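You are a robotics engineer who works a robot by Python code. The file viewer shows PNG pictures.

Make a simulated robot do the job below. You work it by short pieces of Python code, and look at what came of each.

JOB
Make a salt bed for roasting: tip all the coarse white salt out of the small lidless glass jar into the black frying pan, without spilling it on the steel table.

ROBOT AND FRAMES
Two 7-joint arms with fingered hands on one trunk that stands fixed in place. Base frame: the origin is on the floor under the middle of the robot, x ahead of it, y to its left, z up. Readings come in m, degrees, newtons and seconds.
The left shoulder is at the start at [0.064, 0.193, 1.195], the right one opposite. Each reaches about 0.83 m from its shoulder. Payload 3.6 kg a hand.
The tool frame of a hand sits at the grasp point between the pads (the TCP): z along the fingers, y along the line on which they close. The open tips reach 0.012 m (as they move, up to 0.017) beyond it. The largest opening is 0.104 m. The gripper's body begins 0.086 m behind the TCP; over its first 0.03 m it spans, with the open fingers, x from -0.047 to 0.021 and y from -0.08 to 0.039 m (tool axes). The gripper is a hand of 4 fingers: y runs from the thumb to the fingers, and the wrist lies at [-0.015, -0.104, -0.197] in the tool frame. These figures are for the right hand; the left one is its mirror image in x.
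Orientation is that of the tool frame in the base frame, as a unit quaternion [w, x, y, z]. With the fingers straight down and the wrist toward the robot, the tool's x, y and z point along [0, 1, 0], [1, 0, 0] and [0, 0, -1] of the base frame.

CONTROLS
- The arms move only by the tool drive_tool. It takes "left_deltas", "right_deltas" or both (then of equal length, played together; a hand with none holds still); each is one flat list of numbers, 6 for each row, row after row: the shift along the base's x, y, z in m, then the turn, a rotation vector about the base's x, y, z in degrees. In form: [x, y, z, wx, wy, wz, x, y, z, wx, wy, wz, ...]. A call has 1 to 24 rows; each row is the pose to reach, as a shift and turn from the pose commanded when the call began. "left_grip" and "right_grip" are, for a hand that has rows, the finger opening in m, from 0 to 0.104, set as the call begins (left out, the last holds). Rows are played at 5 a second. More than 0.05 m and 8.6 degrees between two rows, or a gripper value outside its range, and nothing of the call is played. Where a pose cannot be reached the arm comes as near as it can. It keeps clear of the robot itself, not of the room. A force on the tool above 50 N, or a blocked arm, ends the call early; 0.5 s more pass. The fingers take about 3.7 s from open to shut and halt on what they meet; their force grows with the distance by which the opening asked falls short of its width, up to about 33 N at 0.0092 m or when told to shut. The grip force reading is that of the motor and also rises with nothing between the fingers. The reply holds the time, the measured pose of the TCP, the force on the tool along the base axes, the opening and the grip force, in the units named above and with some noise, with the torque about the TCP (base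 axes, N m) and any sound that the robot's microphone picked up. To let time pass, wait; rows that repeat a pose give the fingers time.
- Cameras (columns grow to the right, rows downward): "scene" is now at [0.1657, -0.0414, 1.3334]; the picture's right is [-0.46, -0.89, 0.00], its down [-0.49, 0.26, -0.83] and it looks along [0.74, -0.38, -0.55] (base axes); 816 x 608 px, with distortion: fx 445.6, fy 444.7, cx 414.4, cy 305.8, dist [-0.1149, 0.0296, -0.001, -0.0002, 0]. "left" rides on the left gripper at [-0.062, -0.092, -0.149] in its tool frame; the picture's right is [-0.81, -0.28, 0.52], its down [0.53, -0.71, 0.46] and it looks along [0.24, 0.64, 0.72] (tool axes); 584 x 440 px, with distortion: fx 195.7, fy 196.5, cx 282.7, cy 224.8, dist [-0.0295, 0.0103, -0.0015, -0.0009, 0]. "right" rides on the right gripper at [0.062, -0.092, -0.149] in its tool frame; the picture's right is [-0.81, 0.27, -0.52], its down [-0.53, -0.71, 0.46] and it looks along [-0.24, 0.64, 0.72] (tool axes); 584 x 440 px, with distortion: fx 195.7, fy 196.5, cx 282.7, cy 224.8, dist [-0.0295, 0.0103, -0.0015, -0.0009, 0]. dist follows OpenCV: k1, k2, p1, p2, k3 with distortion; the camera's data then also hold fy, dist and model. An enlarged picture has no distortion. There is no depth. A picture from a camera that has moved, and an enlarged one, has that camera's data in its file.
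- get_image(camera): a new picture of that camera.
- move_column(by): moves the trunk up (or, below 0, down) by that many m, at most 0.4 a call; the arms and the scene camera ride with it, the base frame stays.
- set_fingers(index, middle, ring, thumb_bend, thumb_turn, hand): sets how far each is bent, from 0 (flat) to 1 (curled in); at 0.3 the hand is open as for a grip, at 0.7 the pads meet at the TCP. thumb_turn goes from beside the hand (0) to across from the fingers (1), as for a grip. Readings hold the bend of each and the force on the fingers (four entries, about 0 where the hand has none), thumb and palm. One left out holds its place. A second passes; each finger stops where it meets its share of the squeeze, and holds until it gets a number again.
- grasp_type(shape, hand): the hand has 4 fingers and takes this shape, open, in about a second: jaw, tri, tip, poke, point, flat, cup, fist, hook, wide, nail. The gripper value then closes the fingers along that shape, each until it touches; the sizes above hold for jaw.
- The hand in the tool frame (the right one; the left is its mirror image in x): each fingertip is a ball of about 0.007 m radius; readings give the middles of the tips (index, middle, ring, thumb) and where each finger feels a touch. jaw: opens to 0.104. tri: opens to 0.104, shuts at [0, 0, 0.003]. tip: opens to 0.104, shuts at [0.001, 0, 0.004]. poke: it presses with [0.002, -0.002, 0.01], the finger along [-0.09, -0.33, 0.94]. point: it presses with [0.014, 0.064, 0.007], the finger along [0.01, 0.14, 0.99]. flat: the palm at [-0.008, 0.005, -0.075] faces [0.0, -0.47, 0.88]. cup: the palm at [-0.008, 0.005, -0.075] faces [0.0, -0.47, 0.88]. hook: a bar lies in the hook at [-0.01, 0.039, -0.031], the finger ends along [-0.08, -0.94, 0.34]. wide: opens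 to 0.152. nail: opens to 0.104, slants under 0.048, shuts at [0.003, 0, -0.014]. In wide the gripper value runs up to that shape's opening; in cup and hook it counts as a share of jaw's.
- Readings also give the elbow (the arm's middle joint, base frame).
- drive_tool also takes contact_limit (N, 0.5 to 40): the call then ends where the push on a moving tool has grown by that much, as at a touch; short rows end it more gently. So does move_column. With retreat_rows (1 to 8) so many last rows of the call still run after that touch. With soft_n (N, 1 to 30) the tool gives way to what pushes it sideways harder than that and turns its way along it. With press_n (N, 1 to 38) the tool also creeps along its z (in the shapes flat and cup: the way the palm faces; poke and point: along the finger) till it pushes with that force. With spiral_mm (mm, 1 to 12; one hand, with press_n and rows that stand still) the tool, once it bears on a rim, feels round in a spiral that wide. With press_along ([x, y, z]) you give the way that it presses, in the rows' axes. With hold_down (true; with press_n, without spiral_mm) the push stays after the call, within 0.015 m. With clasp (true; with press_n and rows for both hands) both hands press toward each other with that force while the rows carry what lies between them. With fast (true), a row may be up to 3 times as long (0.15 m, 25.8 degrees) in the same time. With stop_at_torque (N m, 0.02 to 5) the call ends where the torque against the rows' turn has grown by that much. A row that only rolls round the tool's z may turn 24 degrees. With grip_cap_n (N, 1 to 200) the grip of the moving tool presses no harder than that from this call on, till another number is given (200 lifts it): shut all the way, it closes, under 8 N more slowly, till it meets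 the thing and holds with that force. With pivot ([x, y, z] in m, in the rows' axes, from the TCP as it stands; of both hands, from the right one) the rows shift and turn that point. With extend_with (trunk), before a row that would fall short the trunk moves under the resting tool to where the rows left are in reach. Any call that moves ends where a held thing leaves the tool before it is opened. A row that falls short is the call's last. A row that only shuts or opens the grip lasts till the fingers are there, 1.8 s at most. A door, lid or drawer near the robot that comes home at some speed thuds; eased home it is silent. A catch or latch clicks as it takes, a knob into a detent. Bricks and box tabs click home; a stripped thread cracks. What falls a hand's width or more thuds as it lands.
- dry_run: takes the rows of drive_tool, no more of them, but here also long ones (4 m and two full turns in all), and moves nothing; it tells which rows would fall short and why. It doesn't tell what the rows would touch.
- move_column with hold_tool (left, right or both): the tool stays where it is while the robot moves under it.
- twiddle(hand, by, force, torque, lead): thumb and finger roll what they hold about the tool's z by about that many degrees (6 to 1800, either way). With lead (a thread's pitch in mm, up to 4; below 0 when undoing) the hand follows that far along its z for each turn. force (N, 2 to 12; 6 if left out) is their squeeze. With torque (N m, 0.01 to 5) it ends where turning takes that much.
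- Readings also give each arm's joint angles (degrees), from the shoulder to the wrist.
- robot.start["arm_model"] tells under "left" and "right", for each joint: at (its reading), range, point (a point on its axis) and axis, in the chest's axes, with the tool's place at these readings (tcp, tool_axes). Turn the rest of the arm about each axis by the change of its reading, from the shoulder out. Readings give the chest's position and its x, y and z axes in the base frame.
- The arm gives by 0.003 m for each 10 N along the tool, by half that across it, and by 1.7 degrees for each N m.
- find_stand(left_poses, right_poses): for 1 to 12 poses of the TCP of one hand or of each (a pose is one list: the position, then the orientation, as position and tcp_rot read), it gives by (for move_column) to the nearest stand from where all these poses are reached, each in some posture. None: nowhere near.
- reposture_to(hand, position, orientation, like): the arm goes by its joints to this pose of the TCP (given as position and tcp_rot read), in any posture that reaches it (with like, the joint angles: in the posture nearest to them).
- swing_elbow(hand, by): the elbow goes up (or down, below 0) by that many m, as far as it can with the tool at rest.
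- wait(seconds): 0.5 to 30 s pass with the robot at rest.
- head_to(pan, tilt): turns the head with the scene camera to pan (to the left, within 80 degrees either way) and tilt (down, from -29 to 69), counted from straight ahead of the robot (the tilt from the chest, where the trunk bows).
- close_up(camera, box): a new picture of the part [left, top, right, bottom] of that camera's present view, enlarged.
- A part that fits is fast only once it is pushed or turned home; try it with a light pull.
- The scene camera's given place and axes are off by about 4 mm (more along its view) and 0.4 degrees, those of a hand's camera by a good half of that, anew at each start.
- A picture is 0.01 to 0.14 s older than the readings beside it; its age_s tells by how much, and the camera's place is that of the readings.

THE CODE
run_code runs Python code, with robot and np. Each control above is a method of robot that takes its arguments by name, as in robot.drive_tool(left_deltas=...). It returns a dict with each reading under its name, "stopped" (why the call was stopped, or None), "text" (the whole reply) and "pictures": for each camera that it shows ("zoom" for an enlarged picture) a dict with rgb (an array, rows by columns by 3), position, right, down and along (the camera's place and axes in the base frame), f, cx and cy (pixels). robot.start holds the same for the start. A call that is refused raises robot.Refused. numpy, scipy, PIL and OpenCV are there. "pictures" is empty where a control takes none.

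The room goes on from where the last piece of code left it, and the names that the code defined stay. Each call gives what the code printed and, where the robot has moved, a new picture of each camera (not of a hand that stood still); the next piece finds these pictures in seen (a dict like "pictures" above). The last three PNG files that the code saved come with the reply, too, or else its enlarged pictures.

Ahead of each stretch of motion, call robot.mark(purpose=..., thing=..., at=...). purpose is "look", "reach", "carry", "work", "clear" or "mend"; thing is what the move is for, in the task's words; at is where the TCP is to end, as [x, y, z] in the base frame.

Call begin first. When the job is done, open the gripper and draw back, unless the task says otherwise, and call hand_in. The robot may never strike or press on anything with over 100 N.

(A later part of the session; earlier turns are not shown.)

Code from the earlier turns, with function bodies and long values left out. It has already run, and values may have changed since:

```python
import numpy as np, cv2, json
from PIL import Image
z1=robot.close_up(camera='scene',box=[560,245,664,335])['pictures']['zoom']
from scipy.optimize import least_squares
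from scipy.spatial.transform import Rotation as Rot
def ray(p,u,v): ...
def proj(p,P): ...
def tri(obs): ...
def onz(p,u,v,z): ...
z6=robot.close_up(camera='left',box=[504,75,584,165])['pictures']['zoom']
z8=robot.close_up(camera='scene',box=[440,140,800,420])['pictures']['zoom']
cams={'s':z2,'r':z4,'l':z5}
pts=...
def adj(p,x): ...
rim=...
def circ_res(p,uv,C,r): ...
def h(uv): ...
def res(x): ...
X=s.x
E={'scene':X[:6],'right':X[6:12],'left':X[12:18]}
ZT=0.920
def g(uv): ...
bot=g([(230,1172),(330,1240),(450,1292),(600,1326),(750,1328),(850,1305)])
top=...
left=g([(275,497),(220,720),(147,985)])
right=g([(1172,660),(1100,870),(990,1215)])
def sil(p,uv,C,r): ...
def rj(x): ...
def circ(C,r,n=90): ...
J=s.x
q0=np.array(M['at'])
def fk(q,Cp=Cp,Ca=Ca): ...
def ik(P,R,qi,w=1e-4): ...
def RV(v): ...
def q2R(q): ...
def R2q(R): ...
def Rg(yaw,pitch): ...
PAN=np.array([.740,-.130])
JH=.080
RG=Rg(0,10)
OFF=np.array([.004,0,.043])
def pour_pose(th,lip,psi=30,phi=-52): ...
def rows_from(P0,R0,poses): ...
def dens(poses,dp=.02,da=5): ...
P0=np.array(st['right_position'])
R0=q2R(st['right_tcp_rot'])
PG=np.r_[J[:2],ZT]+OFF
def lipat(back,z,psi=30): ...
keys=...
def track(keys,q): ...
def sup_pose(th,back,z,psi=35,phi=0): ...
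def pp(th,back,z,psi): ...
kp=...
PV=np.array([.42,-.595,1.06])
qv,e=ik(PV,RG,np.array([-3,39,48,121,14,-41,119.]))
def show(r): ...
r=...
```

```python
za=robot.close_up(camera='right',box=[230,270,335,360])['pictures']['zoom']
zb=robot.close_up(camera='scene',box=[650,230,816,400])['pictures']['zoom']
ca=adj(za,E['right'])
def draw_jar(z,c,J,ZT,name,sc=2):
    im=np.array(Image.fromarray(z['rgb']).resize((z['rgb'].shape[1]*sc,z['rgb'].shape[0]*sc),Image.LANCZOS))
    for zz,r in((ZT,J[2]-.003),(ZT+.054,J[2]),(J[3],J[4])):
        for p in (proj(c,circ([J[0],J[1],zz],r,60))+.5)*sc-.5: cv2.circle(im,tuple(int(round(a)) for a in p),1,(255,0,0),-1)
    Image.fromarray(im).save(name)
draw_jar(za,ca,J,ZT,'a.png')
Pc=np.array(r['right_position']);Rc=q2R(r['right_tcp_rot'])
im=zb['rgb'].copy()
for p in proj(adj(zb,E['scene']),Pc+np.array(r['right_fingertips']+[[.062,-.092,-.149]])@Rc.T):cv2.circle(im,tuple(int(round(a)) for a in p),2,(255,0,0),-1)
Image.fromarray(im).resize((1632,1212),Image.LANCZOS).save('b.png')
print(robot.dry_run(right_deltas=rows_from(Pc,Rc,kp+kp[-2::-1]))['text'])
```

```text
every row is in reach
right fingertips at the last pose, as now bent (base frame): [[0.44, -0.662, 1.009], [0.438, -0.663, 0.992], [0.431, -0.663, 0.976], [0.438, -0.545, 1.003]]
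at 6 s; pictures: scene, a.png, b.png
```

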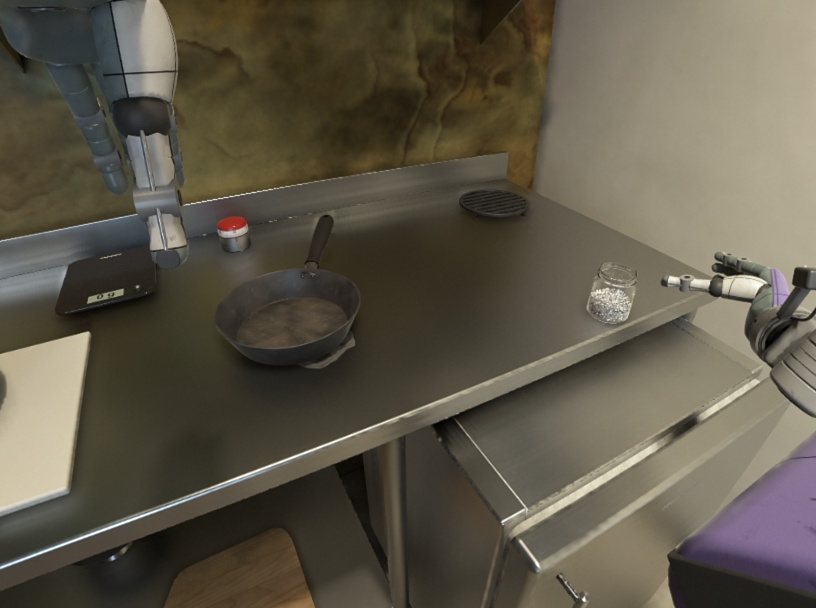

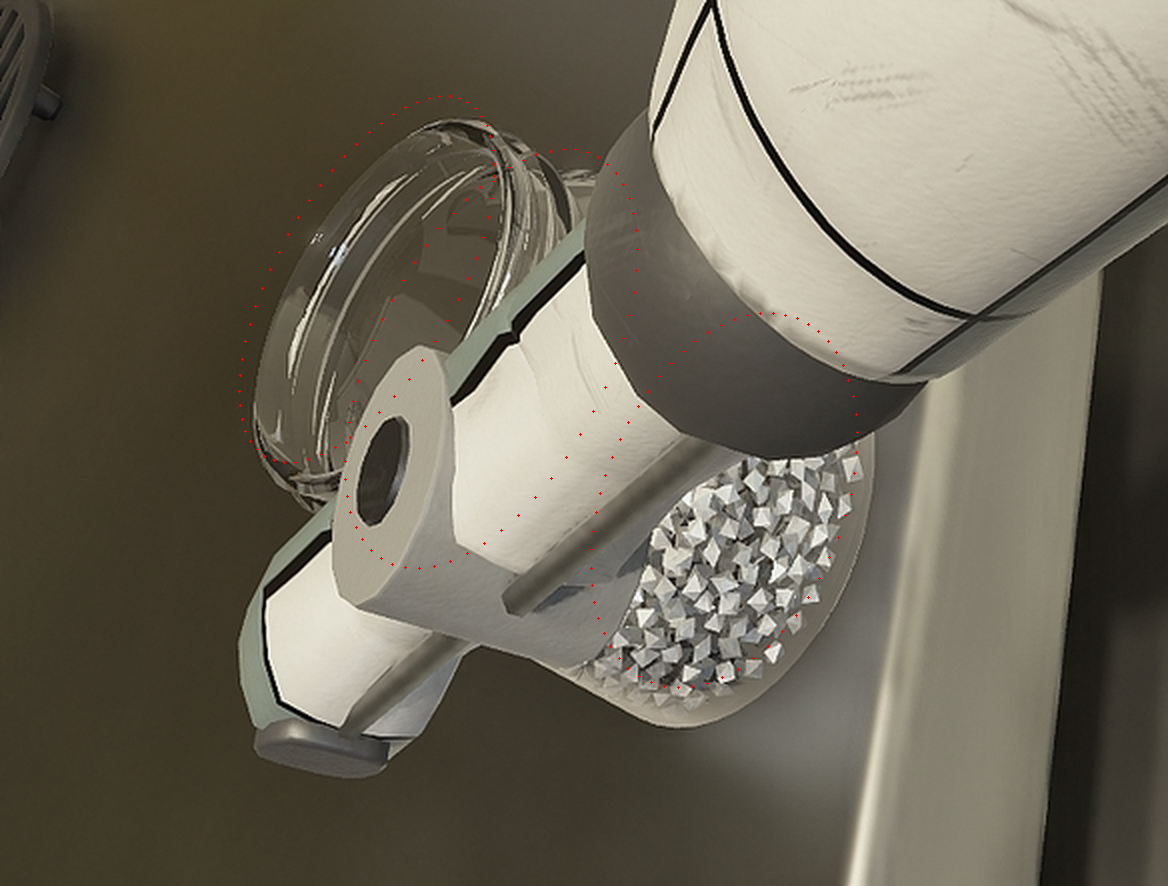

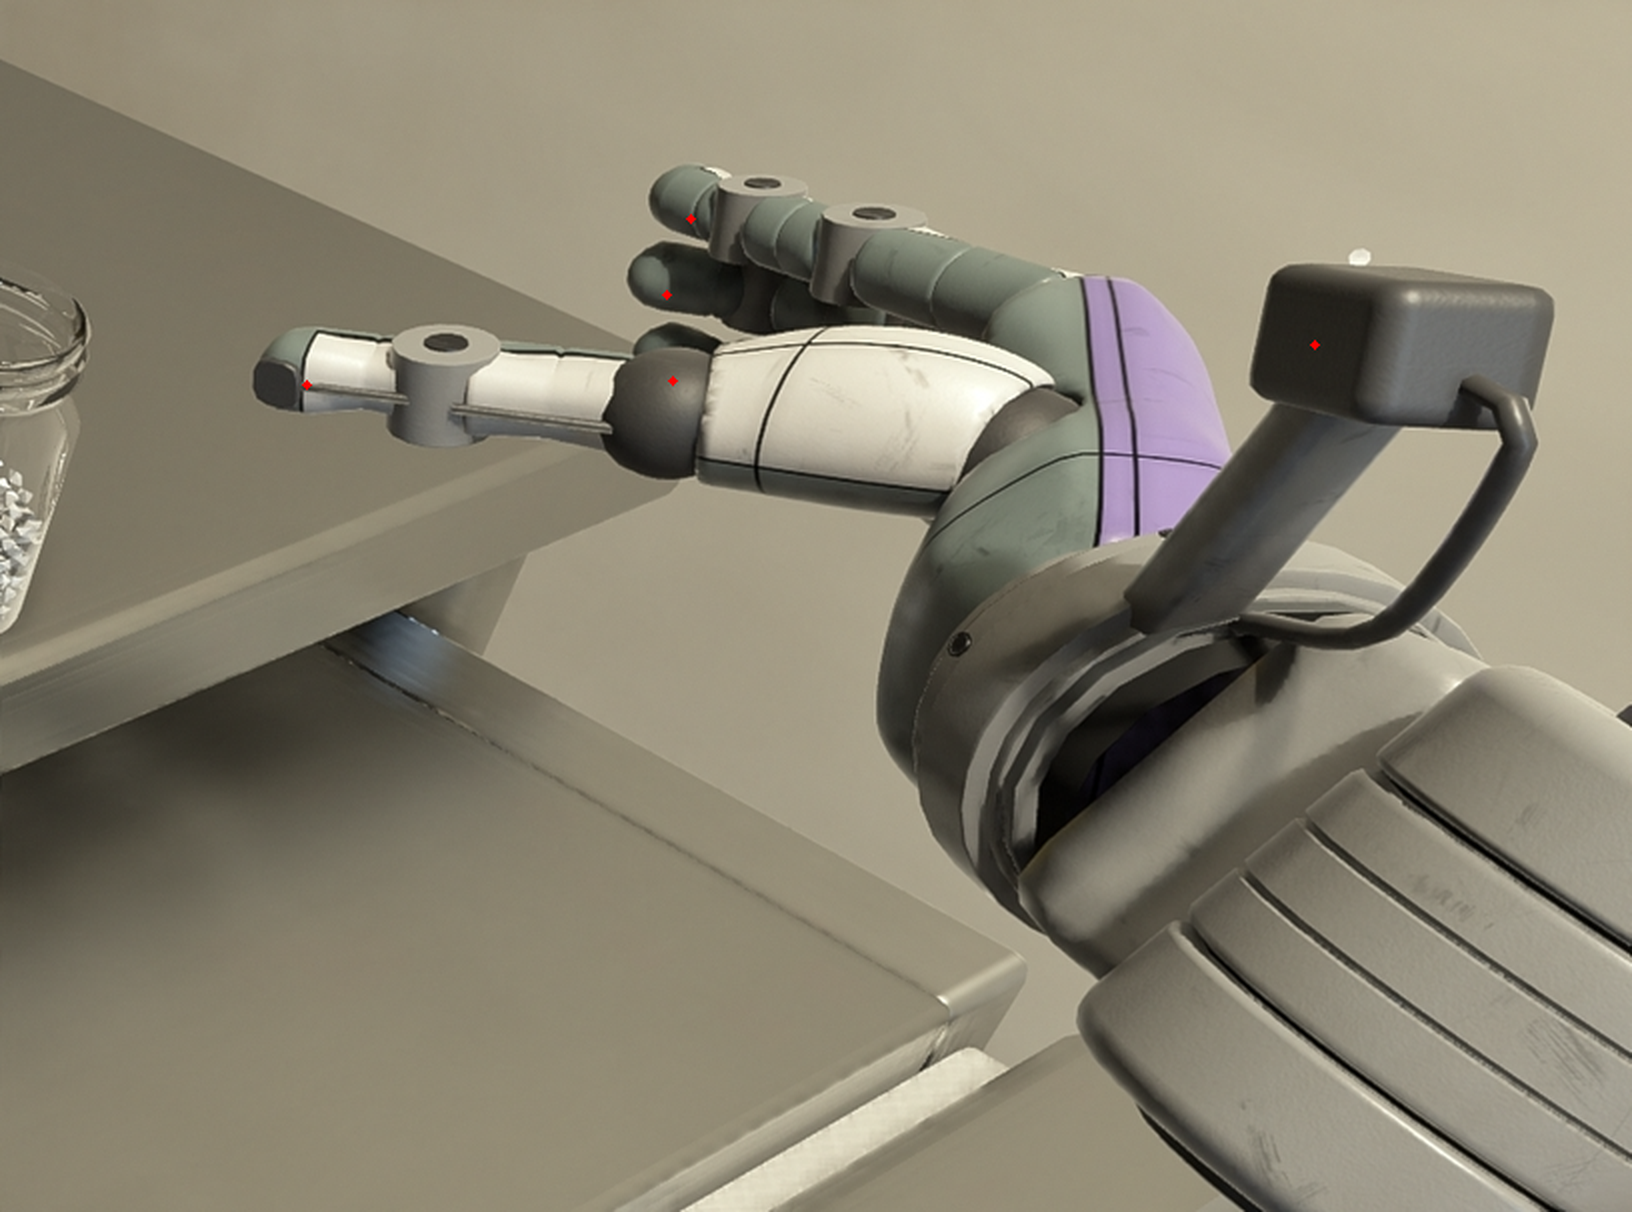

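```python
def adj(p,x):
    q=dict(p);B=np.c_[p['right'],p['down'],p['along']]
    q['position']=p['position']+B@x[:3];B2=B@Rot.from_rotvec(x[3:6]).as_matrix()
    q['right'],q['down'],q['along']=B2.T
    return q
tipsW=Pc+np.array(r['right_fingertips'])@Rc.T
topR=h([(253,420),(262,350),(290,272),(340,200),(390,148),(450,119),(492,135),(508,200),(495,280)])
botR=h([(873,480),(860,560),(825,630),(780,685),(730,716)])
silR=h([(535,660),(640,717),(580,168)])
def res2(x):
    rr=[];Es={k:x[6*i:6*i+6] for i,k in enumerate('srl')};cs={k:adj(cams[k],Es[k]) for k in 'srl'}
    for i,k in enumerate('srl'):
        s=1 if k=='s' else .55
        rr+=list(x[6*i:6*i+3]/(np.array([.003,.003,.005])*s))+list(x[6*i+3:6*i+6]/np.radians(.3*s))
    for j,o in enumerate(pts):
        P=x[22+3*j:25+3*j]
        for k,uv in zip('srl',h(o)): rr+=list((proj(cs[k],P)[0]-uv)/.8)
    for k in 'srl': rr+=list(np.array(circ_res(cs[k],h(rim[k]),x[18:21],x[21]))/1.0)
    rr+=list((x[18:20]-x[22:24])/.001)
    zt=x[39];j=x[40:46]
    c1=adj(z1,Es['s']);ca=adj(za,Es['r'])
    rr+=list(np.r_[circ_res(c1,bot,np.r_[j[:2],zt],j[5]),circ_res(c1,top,np.r_[j[:2],j[3]],j[4]),sil(c1,left+right,j,j[2])]/2)
    rr+=list(np.r_[circ_res(ca,botR,np.r_[j[:2],zt],j[5]),circ_res(ca,topR,np.r_[j[:2],j[3]],j[4]),sil(ca,silR,j,j[2])]/2)
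    rr+=list(np.array(sil(adj(z6,Es['l']),[(566,170),(582,143)],j,j[2]))/4)
    rr+=list(((proj(adj(zb,Es['s']),tipsW[[0,1,3]])-h([(681,200),(659,279),(293,369)]))/3).ravel())
    rr+=list(((proj(ca,tipsW[3])-h([(325,672)]))/8).ravel())
    return np.array(rr)
x0=np.r_[np.zeros(18),X[18:],J,J[2]-.003]
s=least_squares(res2,x0,x_scale=.001);X2=s.x;sd=np.sqrt(np.diag(np.linalg.inv(s.jac.T@s.jac)))
print(s.cost,X2[:18].reshape(3,6),'\npan',X2[18:25],sd[18:25],'\nzt',X2[39],sd[39],'jar',X2[40:],sd[40:],s.fun[-10:])
E={'scene':X2[:6],'right':X2[6:12],'left':X2[12:18]};J=X2[40:];ZT=X2[39]
draw_jar(za,adj(za,E['right']),J,ZT,'a.png')
print([onz(adj(za,E['right']),*uv,ZT) for uv in h([(848,880),(920,420)])],[onz(adj(z8,E['scene']),*uv,ZT) for uv in ((610,311),(0,552))])
```

```text
40.60959551122813 [[ 0.0028  0.0028 -0.0052 -0.0034  0.0022  0.0089]
 [-0.0003 -0.0024  0.0028  0.0009 -0.0006  0.0027]
 [ 0.0005 -0.0001  0.0023 -0.0011  0.001   0.0021]] 
pan [ 0.7407 -0.1304  0.9677  0.1082  0.7412 -0.1286  0.9215] [0.0024 0.0012 0.0017 0.0005 0.0025 0.0012 0.002 ] 
zt 0.91670787992747 0.0014267964074248702 jar [ 0.5414 -0.6053  0.0335  0.9961  0.0293  0.0319] [0.0013 0.0012 0.0002 0.001  0.0002 0.0011] [-0.2115  0.4186  0.2564  0.5243  0.1029 -0.1531  1.5121  0.0652  1.0538 -2.075 ]
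[array([ 0.5022, -0.5558,  0.9167]), array([ 0.5024, -0.6189,  0.9167])] [array([ 0.4988, -0.8883,  0.9167]), array([ 0.5032, -0.2449,  0.9167])]
at 6 s; pictures: a.png
```

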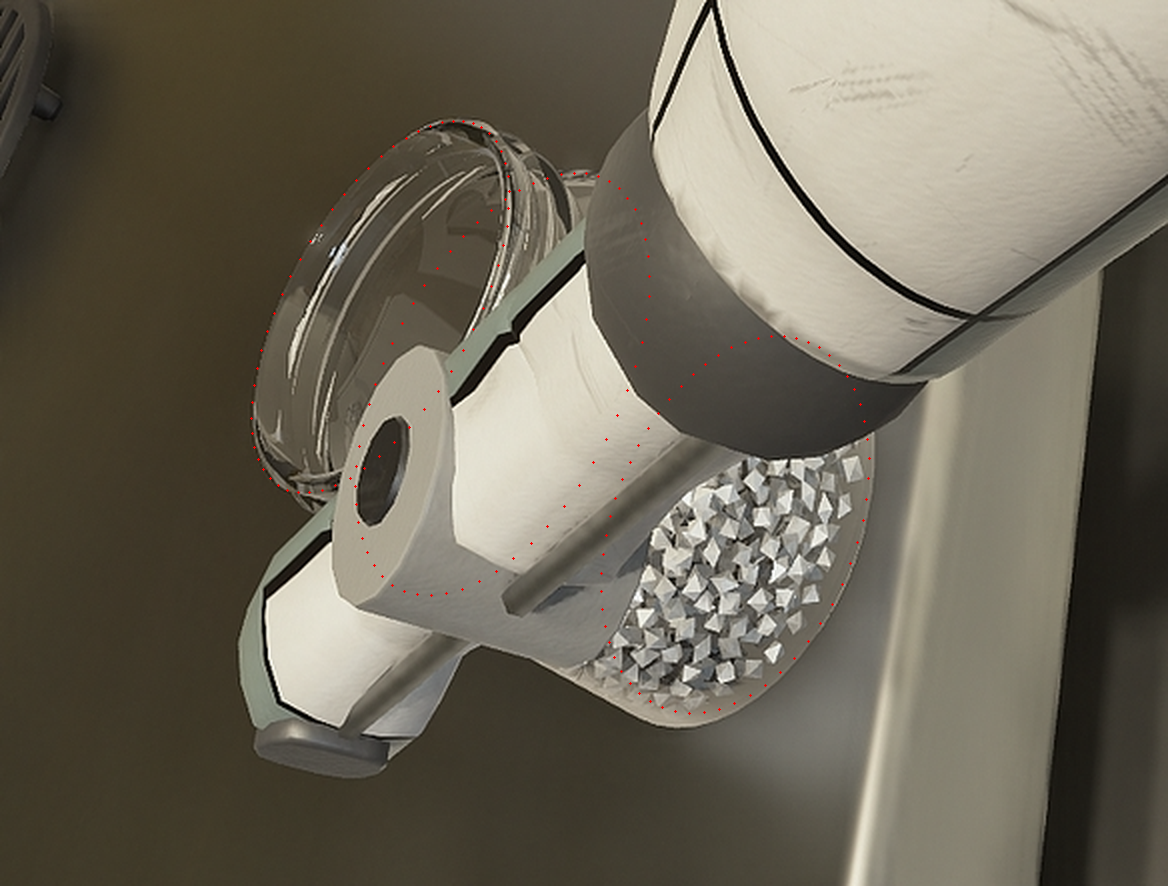

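```python
PAN=np.array([.7407,-.130]);JH=J[3]-ZT
OFF=np.array([.003,0,.044]);PG=np.r_[J[:2],ZT]+OFF
cmd=[PV.copy(),RG.copy()]
def go(poses,**k):
    global cmd
    r=robot.drive_tool(right_deltas=rows_from(cmd[0],cmd[1],poses),**k)
    cmd=[np.array(poses[-1][0]),poses[-1][1]] if not r['stopped'] else [np.array(r['right_position']),q2R(r['right_tcp_rot'])]
    return r
def bez(c,t):
    c=[np.array(a,float) for a in c]
    while len(c)>1:c=[a+(b-a)*t for a,b in zip(c[:-1],c[1:])]
    return c[0]
def ease(n):
    t=np.arange(1,n+1)/n;return t*t*(3-2*t)
robot.mark(purpose='reach',thing='small lidless glass jar',at=[float(x) for x in PG])
r=go([(bez([PV,[.45,PG[1],.99],[.49,PG[1],.968],PG],t),RG) for t in ease(10)])
show(r)
zc=robot.close_up(camera='scene',box=[560,245,720,365])['pictures']['zoom']
zd=robot.close_up(camera='right',box=[190,170,390,360])['pictures']['zoom']
```

```text
stopped None
time: 8.0
right_position: [0.5449, -0.607, 0.9607]
right_tcp_rot: [0.001, 0.766, 0.002, 0.643]
right_contact_force: [0.3, -0.8, 0.4]
right_moment: [0.01, 0.0, 0.0]
right_finger_gap: 0.1036
right_finger_force: 0.0
right_shape: jaw
right_bend: [0.3, 0.3, 0.3, 0.3, 0.97]
right_finger forces: [0.0, 0.0, 0.1, 0.0, 0.0, 0.1]
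right_fingertips: [[0.0055, 0.058, 0.0026], [-0.0113, 0.0593, 0.0044], [-0.0289, 0.0593, -0.0001], [0.0004, -0.0584, 0.0017]]
right_joint angles: [20.6, 43.5, 17.3, 88.2, -17.4, -27.0, 144.9]
right_elbow: [0.0718, -0.4155, 0.9734]
right joints allow a turn about the tool's z of: [150.0, -100.0]
trunk travel left (down, up): [-0.427, 0.109]
chest position: [0.0467, -0.0003, 1.2033]
chest axes: [[0.9005, 0.0, -0.4348], [0.0, 1.0, 0.0], [0.4348, 0.0, 0.9005]]
head pan, tilt: [-27.4, 33.6]
at 8 s; pictures: scene, right, 026_zoom.png, 027_zoom.png
```

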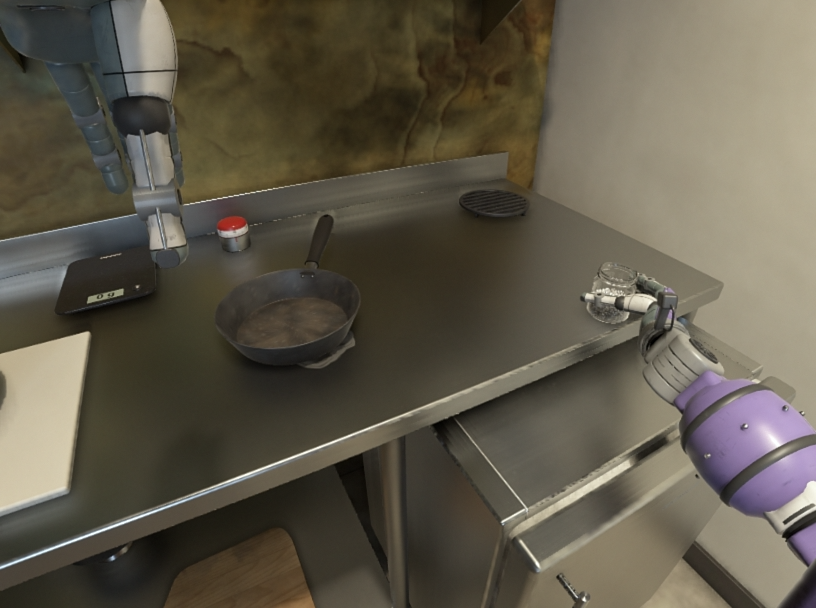

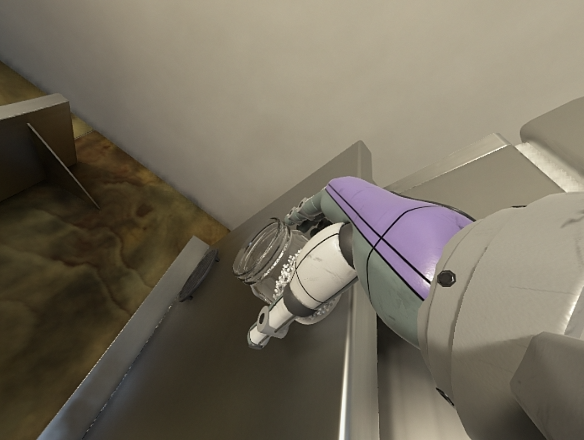

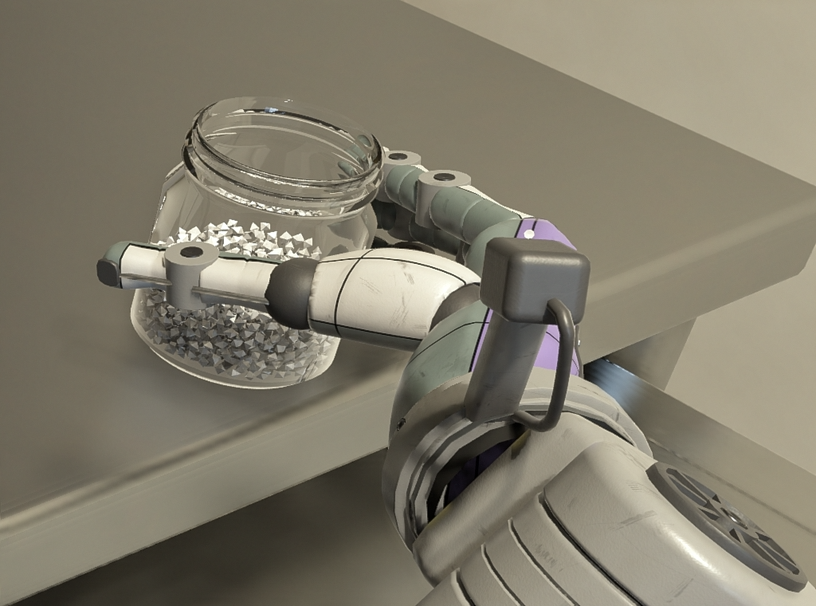

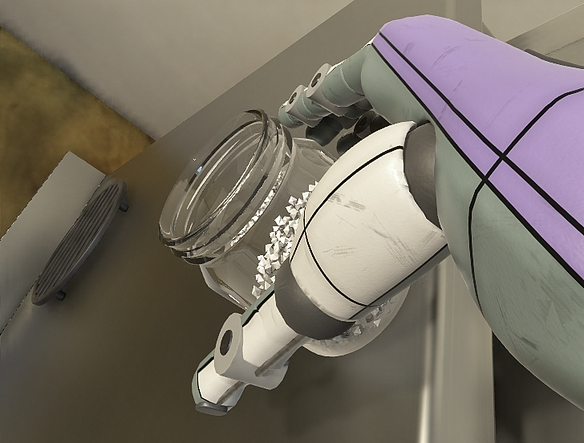

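```python
draw_jar(zd,adj(zd,E['right']),J,ZT,'a.png')
r=go([(PG,RG)]*2,right_grip=0.0,grip_cap_n=16)
show(r)
zc=robot.close_up(camera='scene',box=[560,245,720,365])['pictures']['zoom']
zd=robot.close_up(camera='right',box=[190,170,390,360])['pictures']['zoom']
draw_jar(zd,adj(zd,E['right']),J,ZT,'b.png');draw_jar(zc,adj(zc,E['scene']),J,ZT,'c.png',1)
```

```text
stopped None
time: 10.2
right_position: [0.5446, -0.6067, 0.9609]
right_tcp_rot: [0.001, 0.766, 0.002, 0.643]
right_contact_force: [0.8, 0.0, 0.3]
right_mean force: [0.15, 0.2, -0.04]
right_moment: [-0.02, 0.04, 0.01]
right_finger_gap: 0.0608
right_finger_force: 15.5
right_shape: jaw
right_bend: [0.47, 0.46, 0.47, 0.47, 0.99]
right_finger forces: [7.8, 4.2, 2.3, 0.0, 14.8, 0.0]
right_fingertips: [[0.0064, 0.037, 0.0041], [-0.0111, 0.0387, 0.0046], [-0.0266, 0.0382, 0.0002], [0.0001, -0.0373, 0.0029]]
right_touch: [[0.0061, 0.0323, 0.0019], [-0.0108, 0.0326, 0.0039], [-0.027, 0.0316, 0.001], [-0.0005, -0.033, 0.0027]]
right_joint angles: [20.5, 43.5, 17.3, 88.4, -17.4, -27.1, 144.9]
right_elbow: [0.0718, -0.4155, 0.9734]
right joints allow a turn about the tool's z of: [150.0, -100.0]
trunk travel left (down, up): [-0.427, 0.109]
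chest position: [0.0466, -0.0003, 1.2033]
chest axes: [[0.9006, 0.0, -0.4347], [0.0, 1.0, 0.0], [0.4347, 0.0, 0.9006]]
head pan, tilt: [-27.4, 33.6]
at 10 s; pictures: scene, right, a.png, b.png, c.png
```

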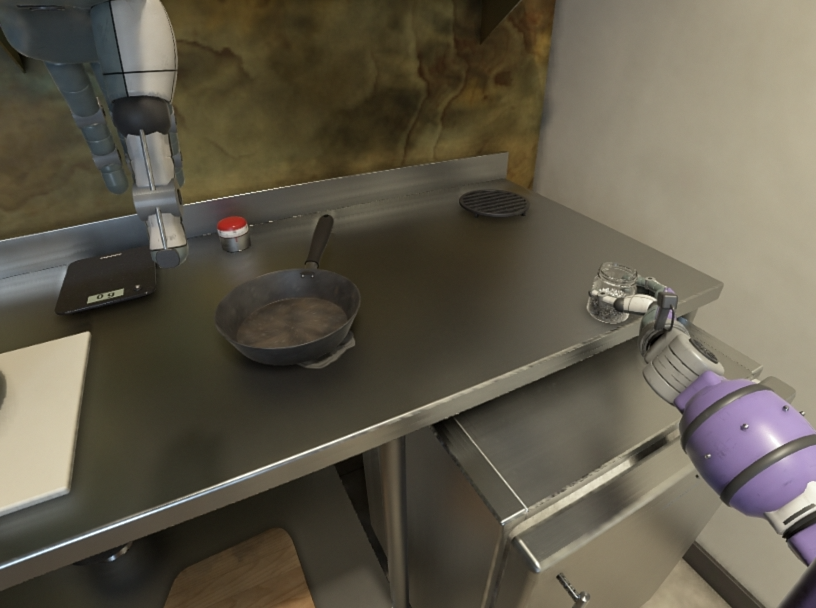

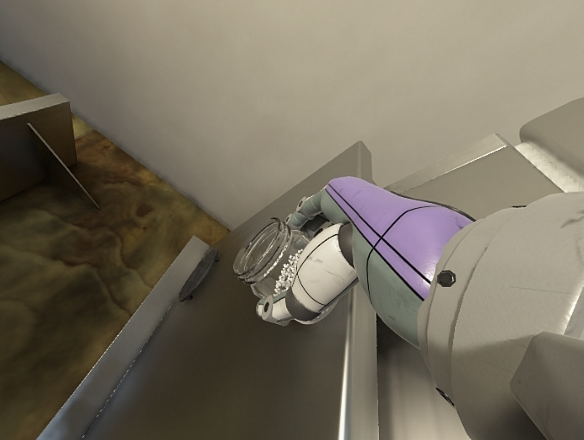

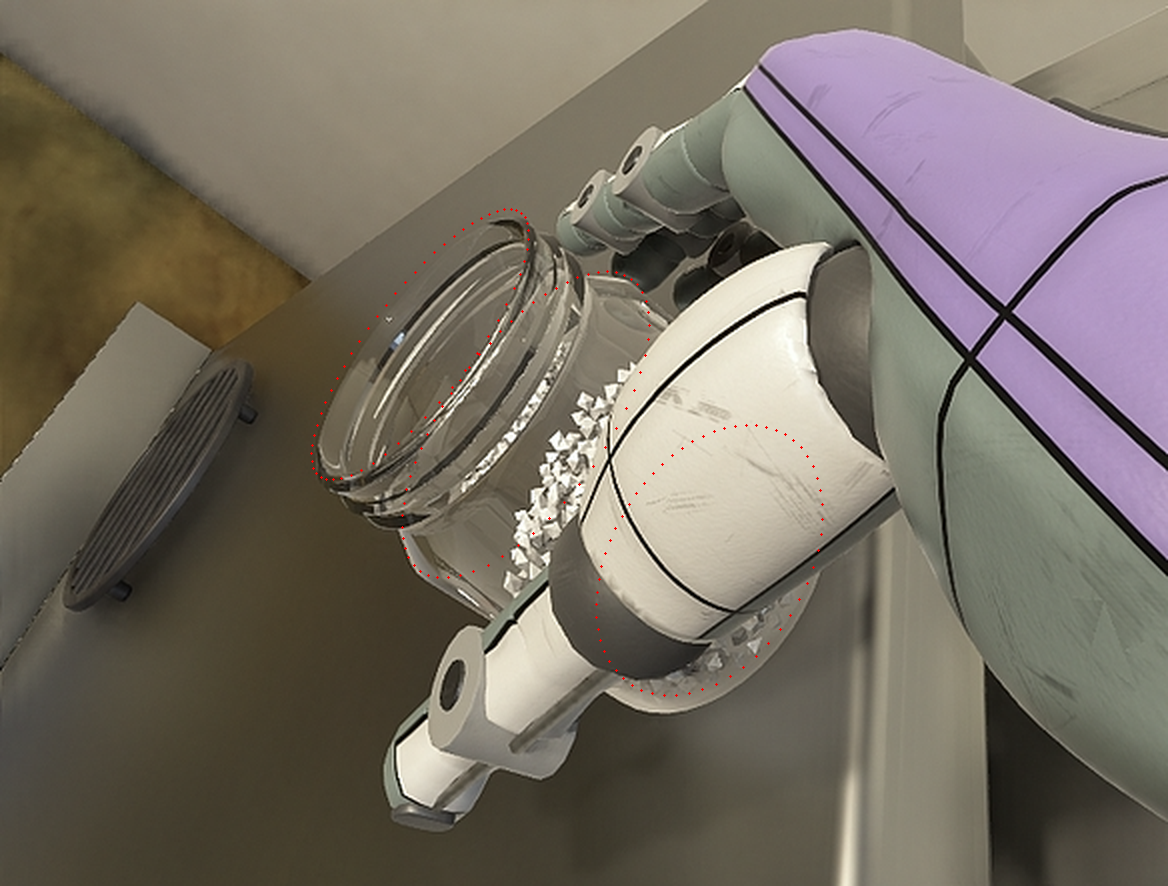

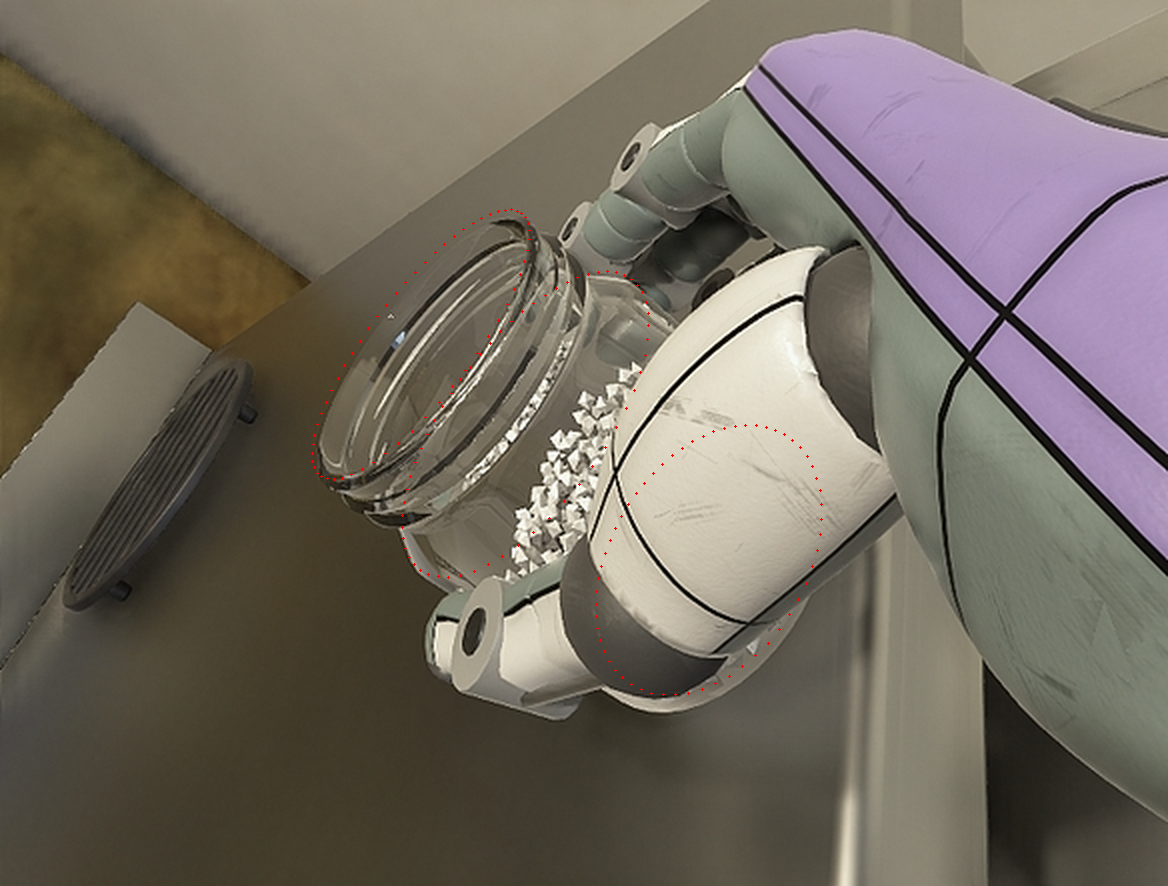

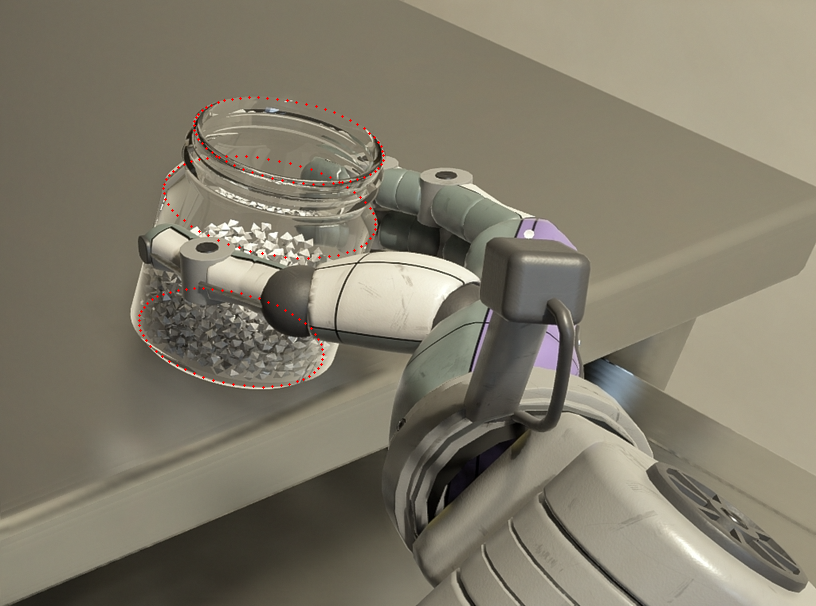

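```python
from scipy.interpolate import PchipInterpolator
TH=[0,45,70,90,105,120,145,165]
tab=PchipInterpolator(TH,np.array([[.125,.05,.028,.021,.017,.013,.007,.003],[1.078,1.04,1.005,.982,.972,.968,.972,.992],[-8,3,7,10,12.5,15,18,20]]).T)
def pour(th):
    b,z,psi=tab(th);return pp(th,b,z,psi)
jp=np.vstack([circ([0,0,z],rr,36) for z,rr in [(0,.033),(.015,.034),(.03,.034),(.045,.034),(.055,.034),(.066,.031),(JH,.030)]])
jt=(jp-OFF)@RG
hp=[([0,-.04,0],.009),([0,-.052,-.02],.012),([0,-.045,-.055],.014),([-.027,.04,0],.009),([-.033,.052,-.04],.011),([.008,.052,-.04],.011),([-.012,-.03,-.11],.045),([-.015,-.07,-.15],.05),([-.015,-.104,-.197],.05),([.064,-.098,-.156],.026)]
def dpan(P):
    P=np.atleast_2d(P);rr=np.linalg.norm(P[:,:2]-PAN,axis=1);q=np.c_[rr,P[:,2]]
    a=np.array([.085,.921]);b=np.array([.108,.968]);t=np.clip((q-a)@(b-a)/((b-a)@(b-a)),0,1)
    return np.minimum(np.linalg.norm(q-a-t[:,None]*(b-a),axis=1),P[:,2]-ZT)
for th in list(range(0,166,15))+[80,85]:
    P,R=pour(th);dh=[dpan(P+R@np.array(c))[0]-rr for c,rr in hp]
    print(th,P,'jar',dpan(P+jt@R.T).min().round(3),'hand',np.round(min(dh),3),np.argmin(dh))
PE,RE=pour(0)
yawE=Rot.from_matrix(RE@RG.T).as_rotvec()
def carry_pose(t,Pa=PG):
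    u=np.clip((t-.08)/.92,0,1)
    return bez([Pa,Pa+[0,0,.11],[.68,-.48,1.05],PE],t),Rot.from_rotvec(yawE*u**1.5).as_matrix()@RG
car=[carry_pose(t) for t in ease(20)]
def steps(ps):
    ps=[tuple(cmd)]+ps
    return np.array([[np.linalg.norm(b[0]-a[0]),np.degrees(Rot.from_matrix(b[1]@a[1].T).magnitude())] for a,b in zip(ps[:-1],ps[1:])])
print(steps(car).T)
dr=robot.dry_run(right_deltas=rows_from(*cmd,car[1::2]+[pour(t) for t in range(15,166,15)]))['text'];print(dr)
if 'every row' in dr:
    robot.mark(purpose='carry',thing='small lidless glass jar',at=[float(x) for x in PE])
    r=go(car);show(r)
    zd2=robot.close_up(camera='right',box=[190,170,390,360])['pictures']['zoom']
    ze=robot.close_up(camera='scene',box=[200,190,480,390])['pictures']['zoom']
```

```text
0 [ 0.7216 -0.2794  1.0426] jar 0.033 hand 0.069 0
15 [ 0.734  -0.2586  1.0409] jar 0.023 hand 0.058 0
30 [ 0.7423 -0.2396  1.0376] jar 0.016 hand 0.05 0
45 [ 0.7474 -0.2229  1.0331] jar 0.013 hand 0.046 1
60 [ 0.75   -0.2078  1.0238] jar 0.01 hand 0.037 1
75 [ 0.7515 -0.1958  1.0142] jar 0.009 hand 0.031 1
90 [ 0.7523 -0.1852  1.0076] jar 0.012 hand 0.029 1
105 [ 0.7522 -0.1731  1.0059] jar 0.024 hand 0.033 1
120 [ 0.7505 -0.1593  1.0079] jar 0.043 hand 0.039 1
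135 [ 0.7472 -0.145   1.0127] jar 0.051 hand 0.043 9
150 [ 0.7429 -0.1308  1.0181] jar 0.057 hand 0.023 9
165 [ 0.7381 -0.1175  1.0328] jar 0.067 hand 0.017 9
80 [ 0.7519 -0.1924  1.0115] jar 0.009 hand 0.03 1
85 [ 0.7521 -0.1889  1.0092] jar 0.01 hand 0.029 1
[[0.0024 0.0066 0.0098 0.0122 0.0141 0.0163 0.019  0.0223 0.026  0.0295 0.0324 0.0344 0.0352 0.0348 0.033  0.0299 0.0254 0.0197 0.0126 0.0044]
 [0.     0.     0.     0.1854 0.8645 1.4509 2.0177 2.5549 3.0418 3.4569 3.78   3.9929 4.0799 4.0282 3.8281 3.473  2.9605 2.2921 1.4743 0.5191]]
every row is in reach
right fingertips at the last pose, as now bent (base frame): [[0.762, -0.088, 1.033], [0.761, -0.09, 1.05], [0.757, -0.09, 1.065], [0.72, -0.151, 1.027]]
stopped None
time: 14.7
right_position: [0.7232, -0.2802, 1.0437]
right_tcp_rot: [-0.24, 0.709, 0.286, 0.598]
right_contact_force: [-0.2, -0.3, -2.4]
right_moment: [0.01, 0.0, 0.0]
right_finger_gap: 0.0602
right_finger_force: 15.7
right_shape: jaw
right_bend: [0.47, 0.46, 0.47, 0.47, 0.99]
right_finger forces: [8.0, 4.3, 1.9, 0.0, 14.7, 0.0]
right_fingertips: [[0.0064, 0.037, 0.0041], [-0.0111, 0.0387, 0.0046], [-0.0281, 0.0385, 0.0], [0.0001, -0.0373, 0.0029]]
right_touch: [[0.0056, 0.033, 0.0015], [-0.0106, 0.0332, 0.0041], [-0.0269, 0.032, 0.0008], [-0.0006, -0.0332, 0.0025]]
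right_joint angles: [66.2, 47.2, -36.4, 83.5, 18.4, -19.6, 123.0]
right_elbow: [0.2289, -0.4108, 1.0408]
right joints allow a turn about the tool's z of: [110.0, -80.0]
trunk travel left (down, up): [-0.427, 0.109]
chest position: [0.0468, -0.0004, 1.2032]
chest axes: [[0.9004, 0.0001, -0.4351], [0.0, 1.0, 0.0001], [0.4351, -0.0001, 0.9004]]
head pan, tilt: [-27.4, 33.6]
at 15 s; pictures: scene, right, 035_zoom.png, 036_zoom.png
```

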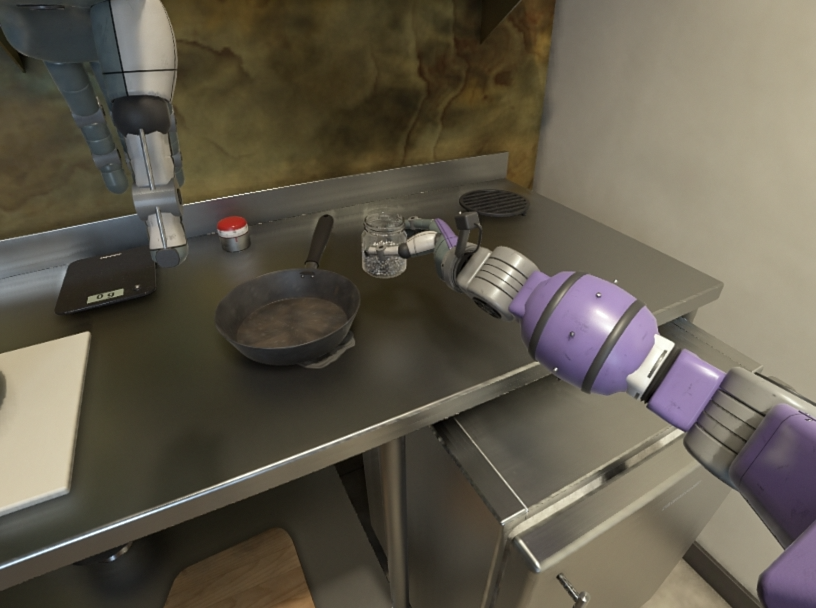

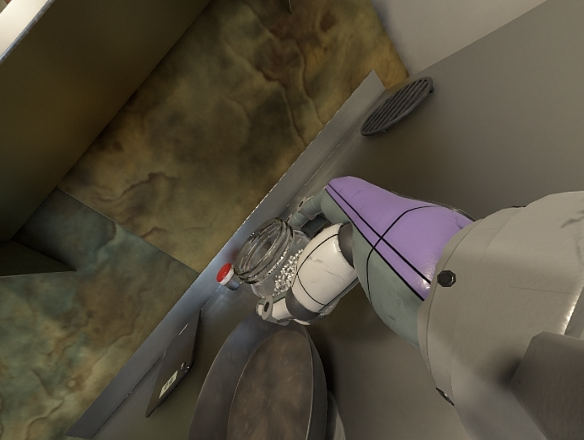

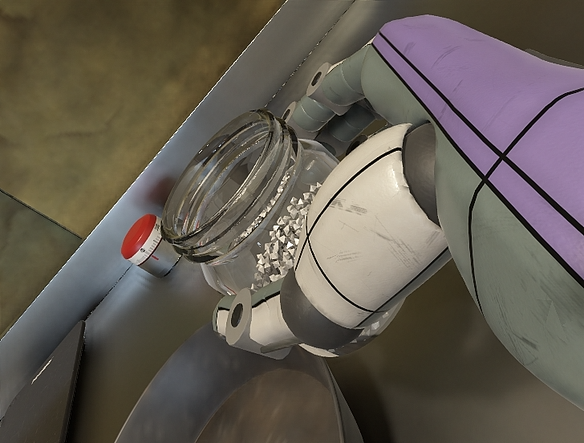

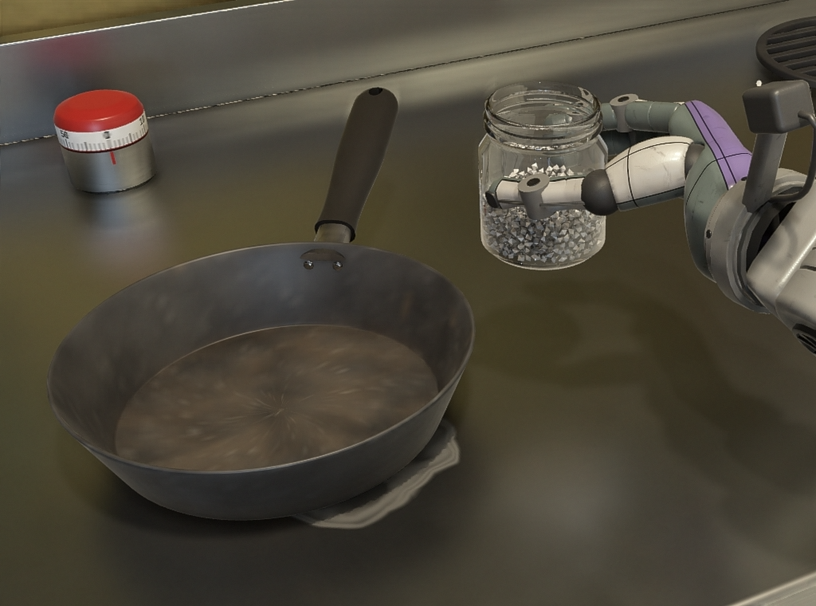

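```python
zf=robot.close_up(camera='right',box=[170,300,360,440])['pictures']['zoom']
def overlay(z,cam,sets,name,sc=2):
    c=adj(z,E[cam]);im=np.array(Image.fromarray(z['rgb']).resize((z['rgb'].shape[1]*sc,z['rgb'].shape[0]*sc),Image.LANCZOS))
    for S in sets:
        for p in (proj(c,S)+.5)*sc-.5: cv2.circle(im,tuple(int(round(a)) for a in p),2,(255,0,0),-1)
    Image.fromarray(im).save(name)
overlay(zf,'right',[circ([*PAN,.9677],.1082),np.array([[*PAN,.9215]])],'a.png')
```

```text
at 15 s; pictures: a.png
```

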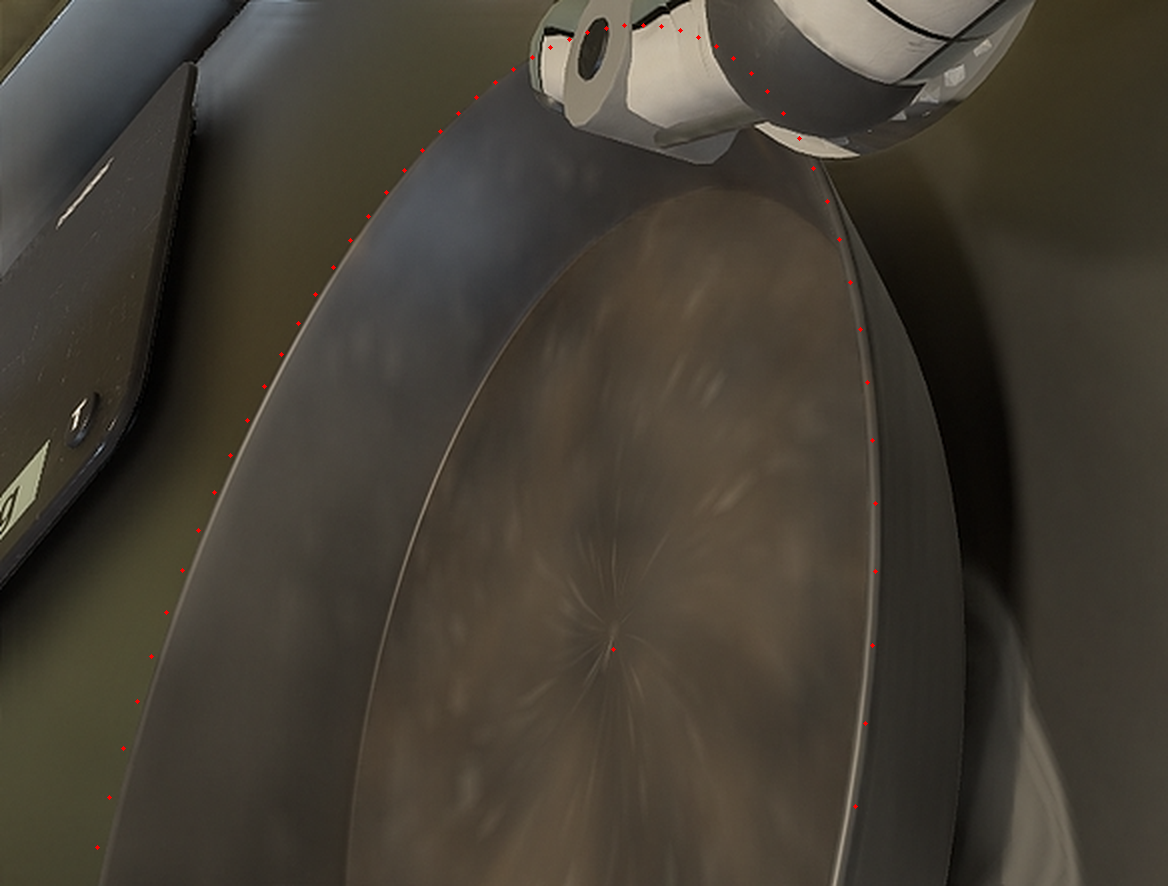

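```python
ths=[2,6,12,19,26,33,40,47,54,60,66,71,75,79,82,85,87.5,90,92,94,96,97.5,99,100]
ps=[pour(t) for t in ths];print(steps(ps).max(0))
robot.mark(purpose='work',thing='coarse white salt into the black frying pan',at=[float(x) for x in ps[-1][0]])
r=go(ps);show(r)
ze=robot.close_up(camera='scene',box=[200,215,420,380])['pictures']['zoom']
zl=robot.close_up(camera='left',box=[285,125,425,235])['pictures']['zoom']
```

```text
[0.0105 7.2351]
stopped None
time: 19.7
right_position: [0.752, -0.1775, 1.0055]
right_tcp_rot: [0.333, 0.588, 0.722, 0.147]
right_contact_force: [-0.3, 0.1, -2.6]
right_moment: [0.05, 0.0, 0.01]
right_finger_gap: 0.0583
right_finger_force: 16.1
right_shape: jaw
right_bend: [0.47, 0.46, 0.47, 0.49, 0.99]
right_finger forces: [8.1, 4.6, 1.5, 0.1, 16.5, 0.0]
right_fingertips: [[0.0064, 0.037, 0.0041], [-0.0111, 0.0387, 0.0046], [-0.0277, 0.037, 0.0001], [0.001, -0.0383, 0.0027]]
right_touch: [[0.0065, 0.0328, 0.0009], [-0.0113, 0.033, 0.0043], [-0.0274, 0.032, 0.001], [0.0011, -0.0327, 0.0034]]
right_joint angles: [100.1, 37.8, -84.1, 81.4, 1.2, -42.6, 65.9]
right_elbow: [0.3187, -0.3595, 1.1261]
right joints allow a turn about the tool's z of: [120.0, -50.0]
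trunk travel left (down, up): [-0.427, 0.109]
chest position: [0.047, -0.0003, 1.2028]
chest axes: [[0.9001, 0.0, -0.4357], [0.0, 1.0, 0.0], [0.4357, 0.0, 0.9001]]
head pan, tilt: [-27.4, 33.6]
at 20 s; pictures: scene, right, 040_zoom.png, 041_zoom.png
```

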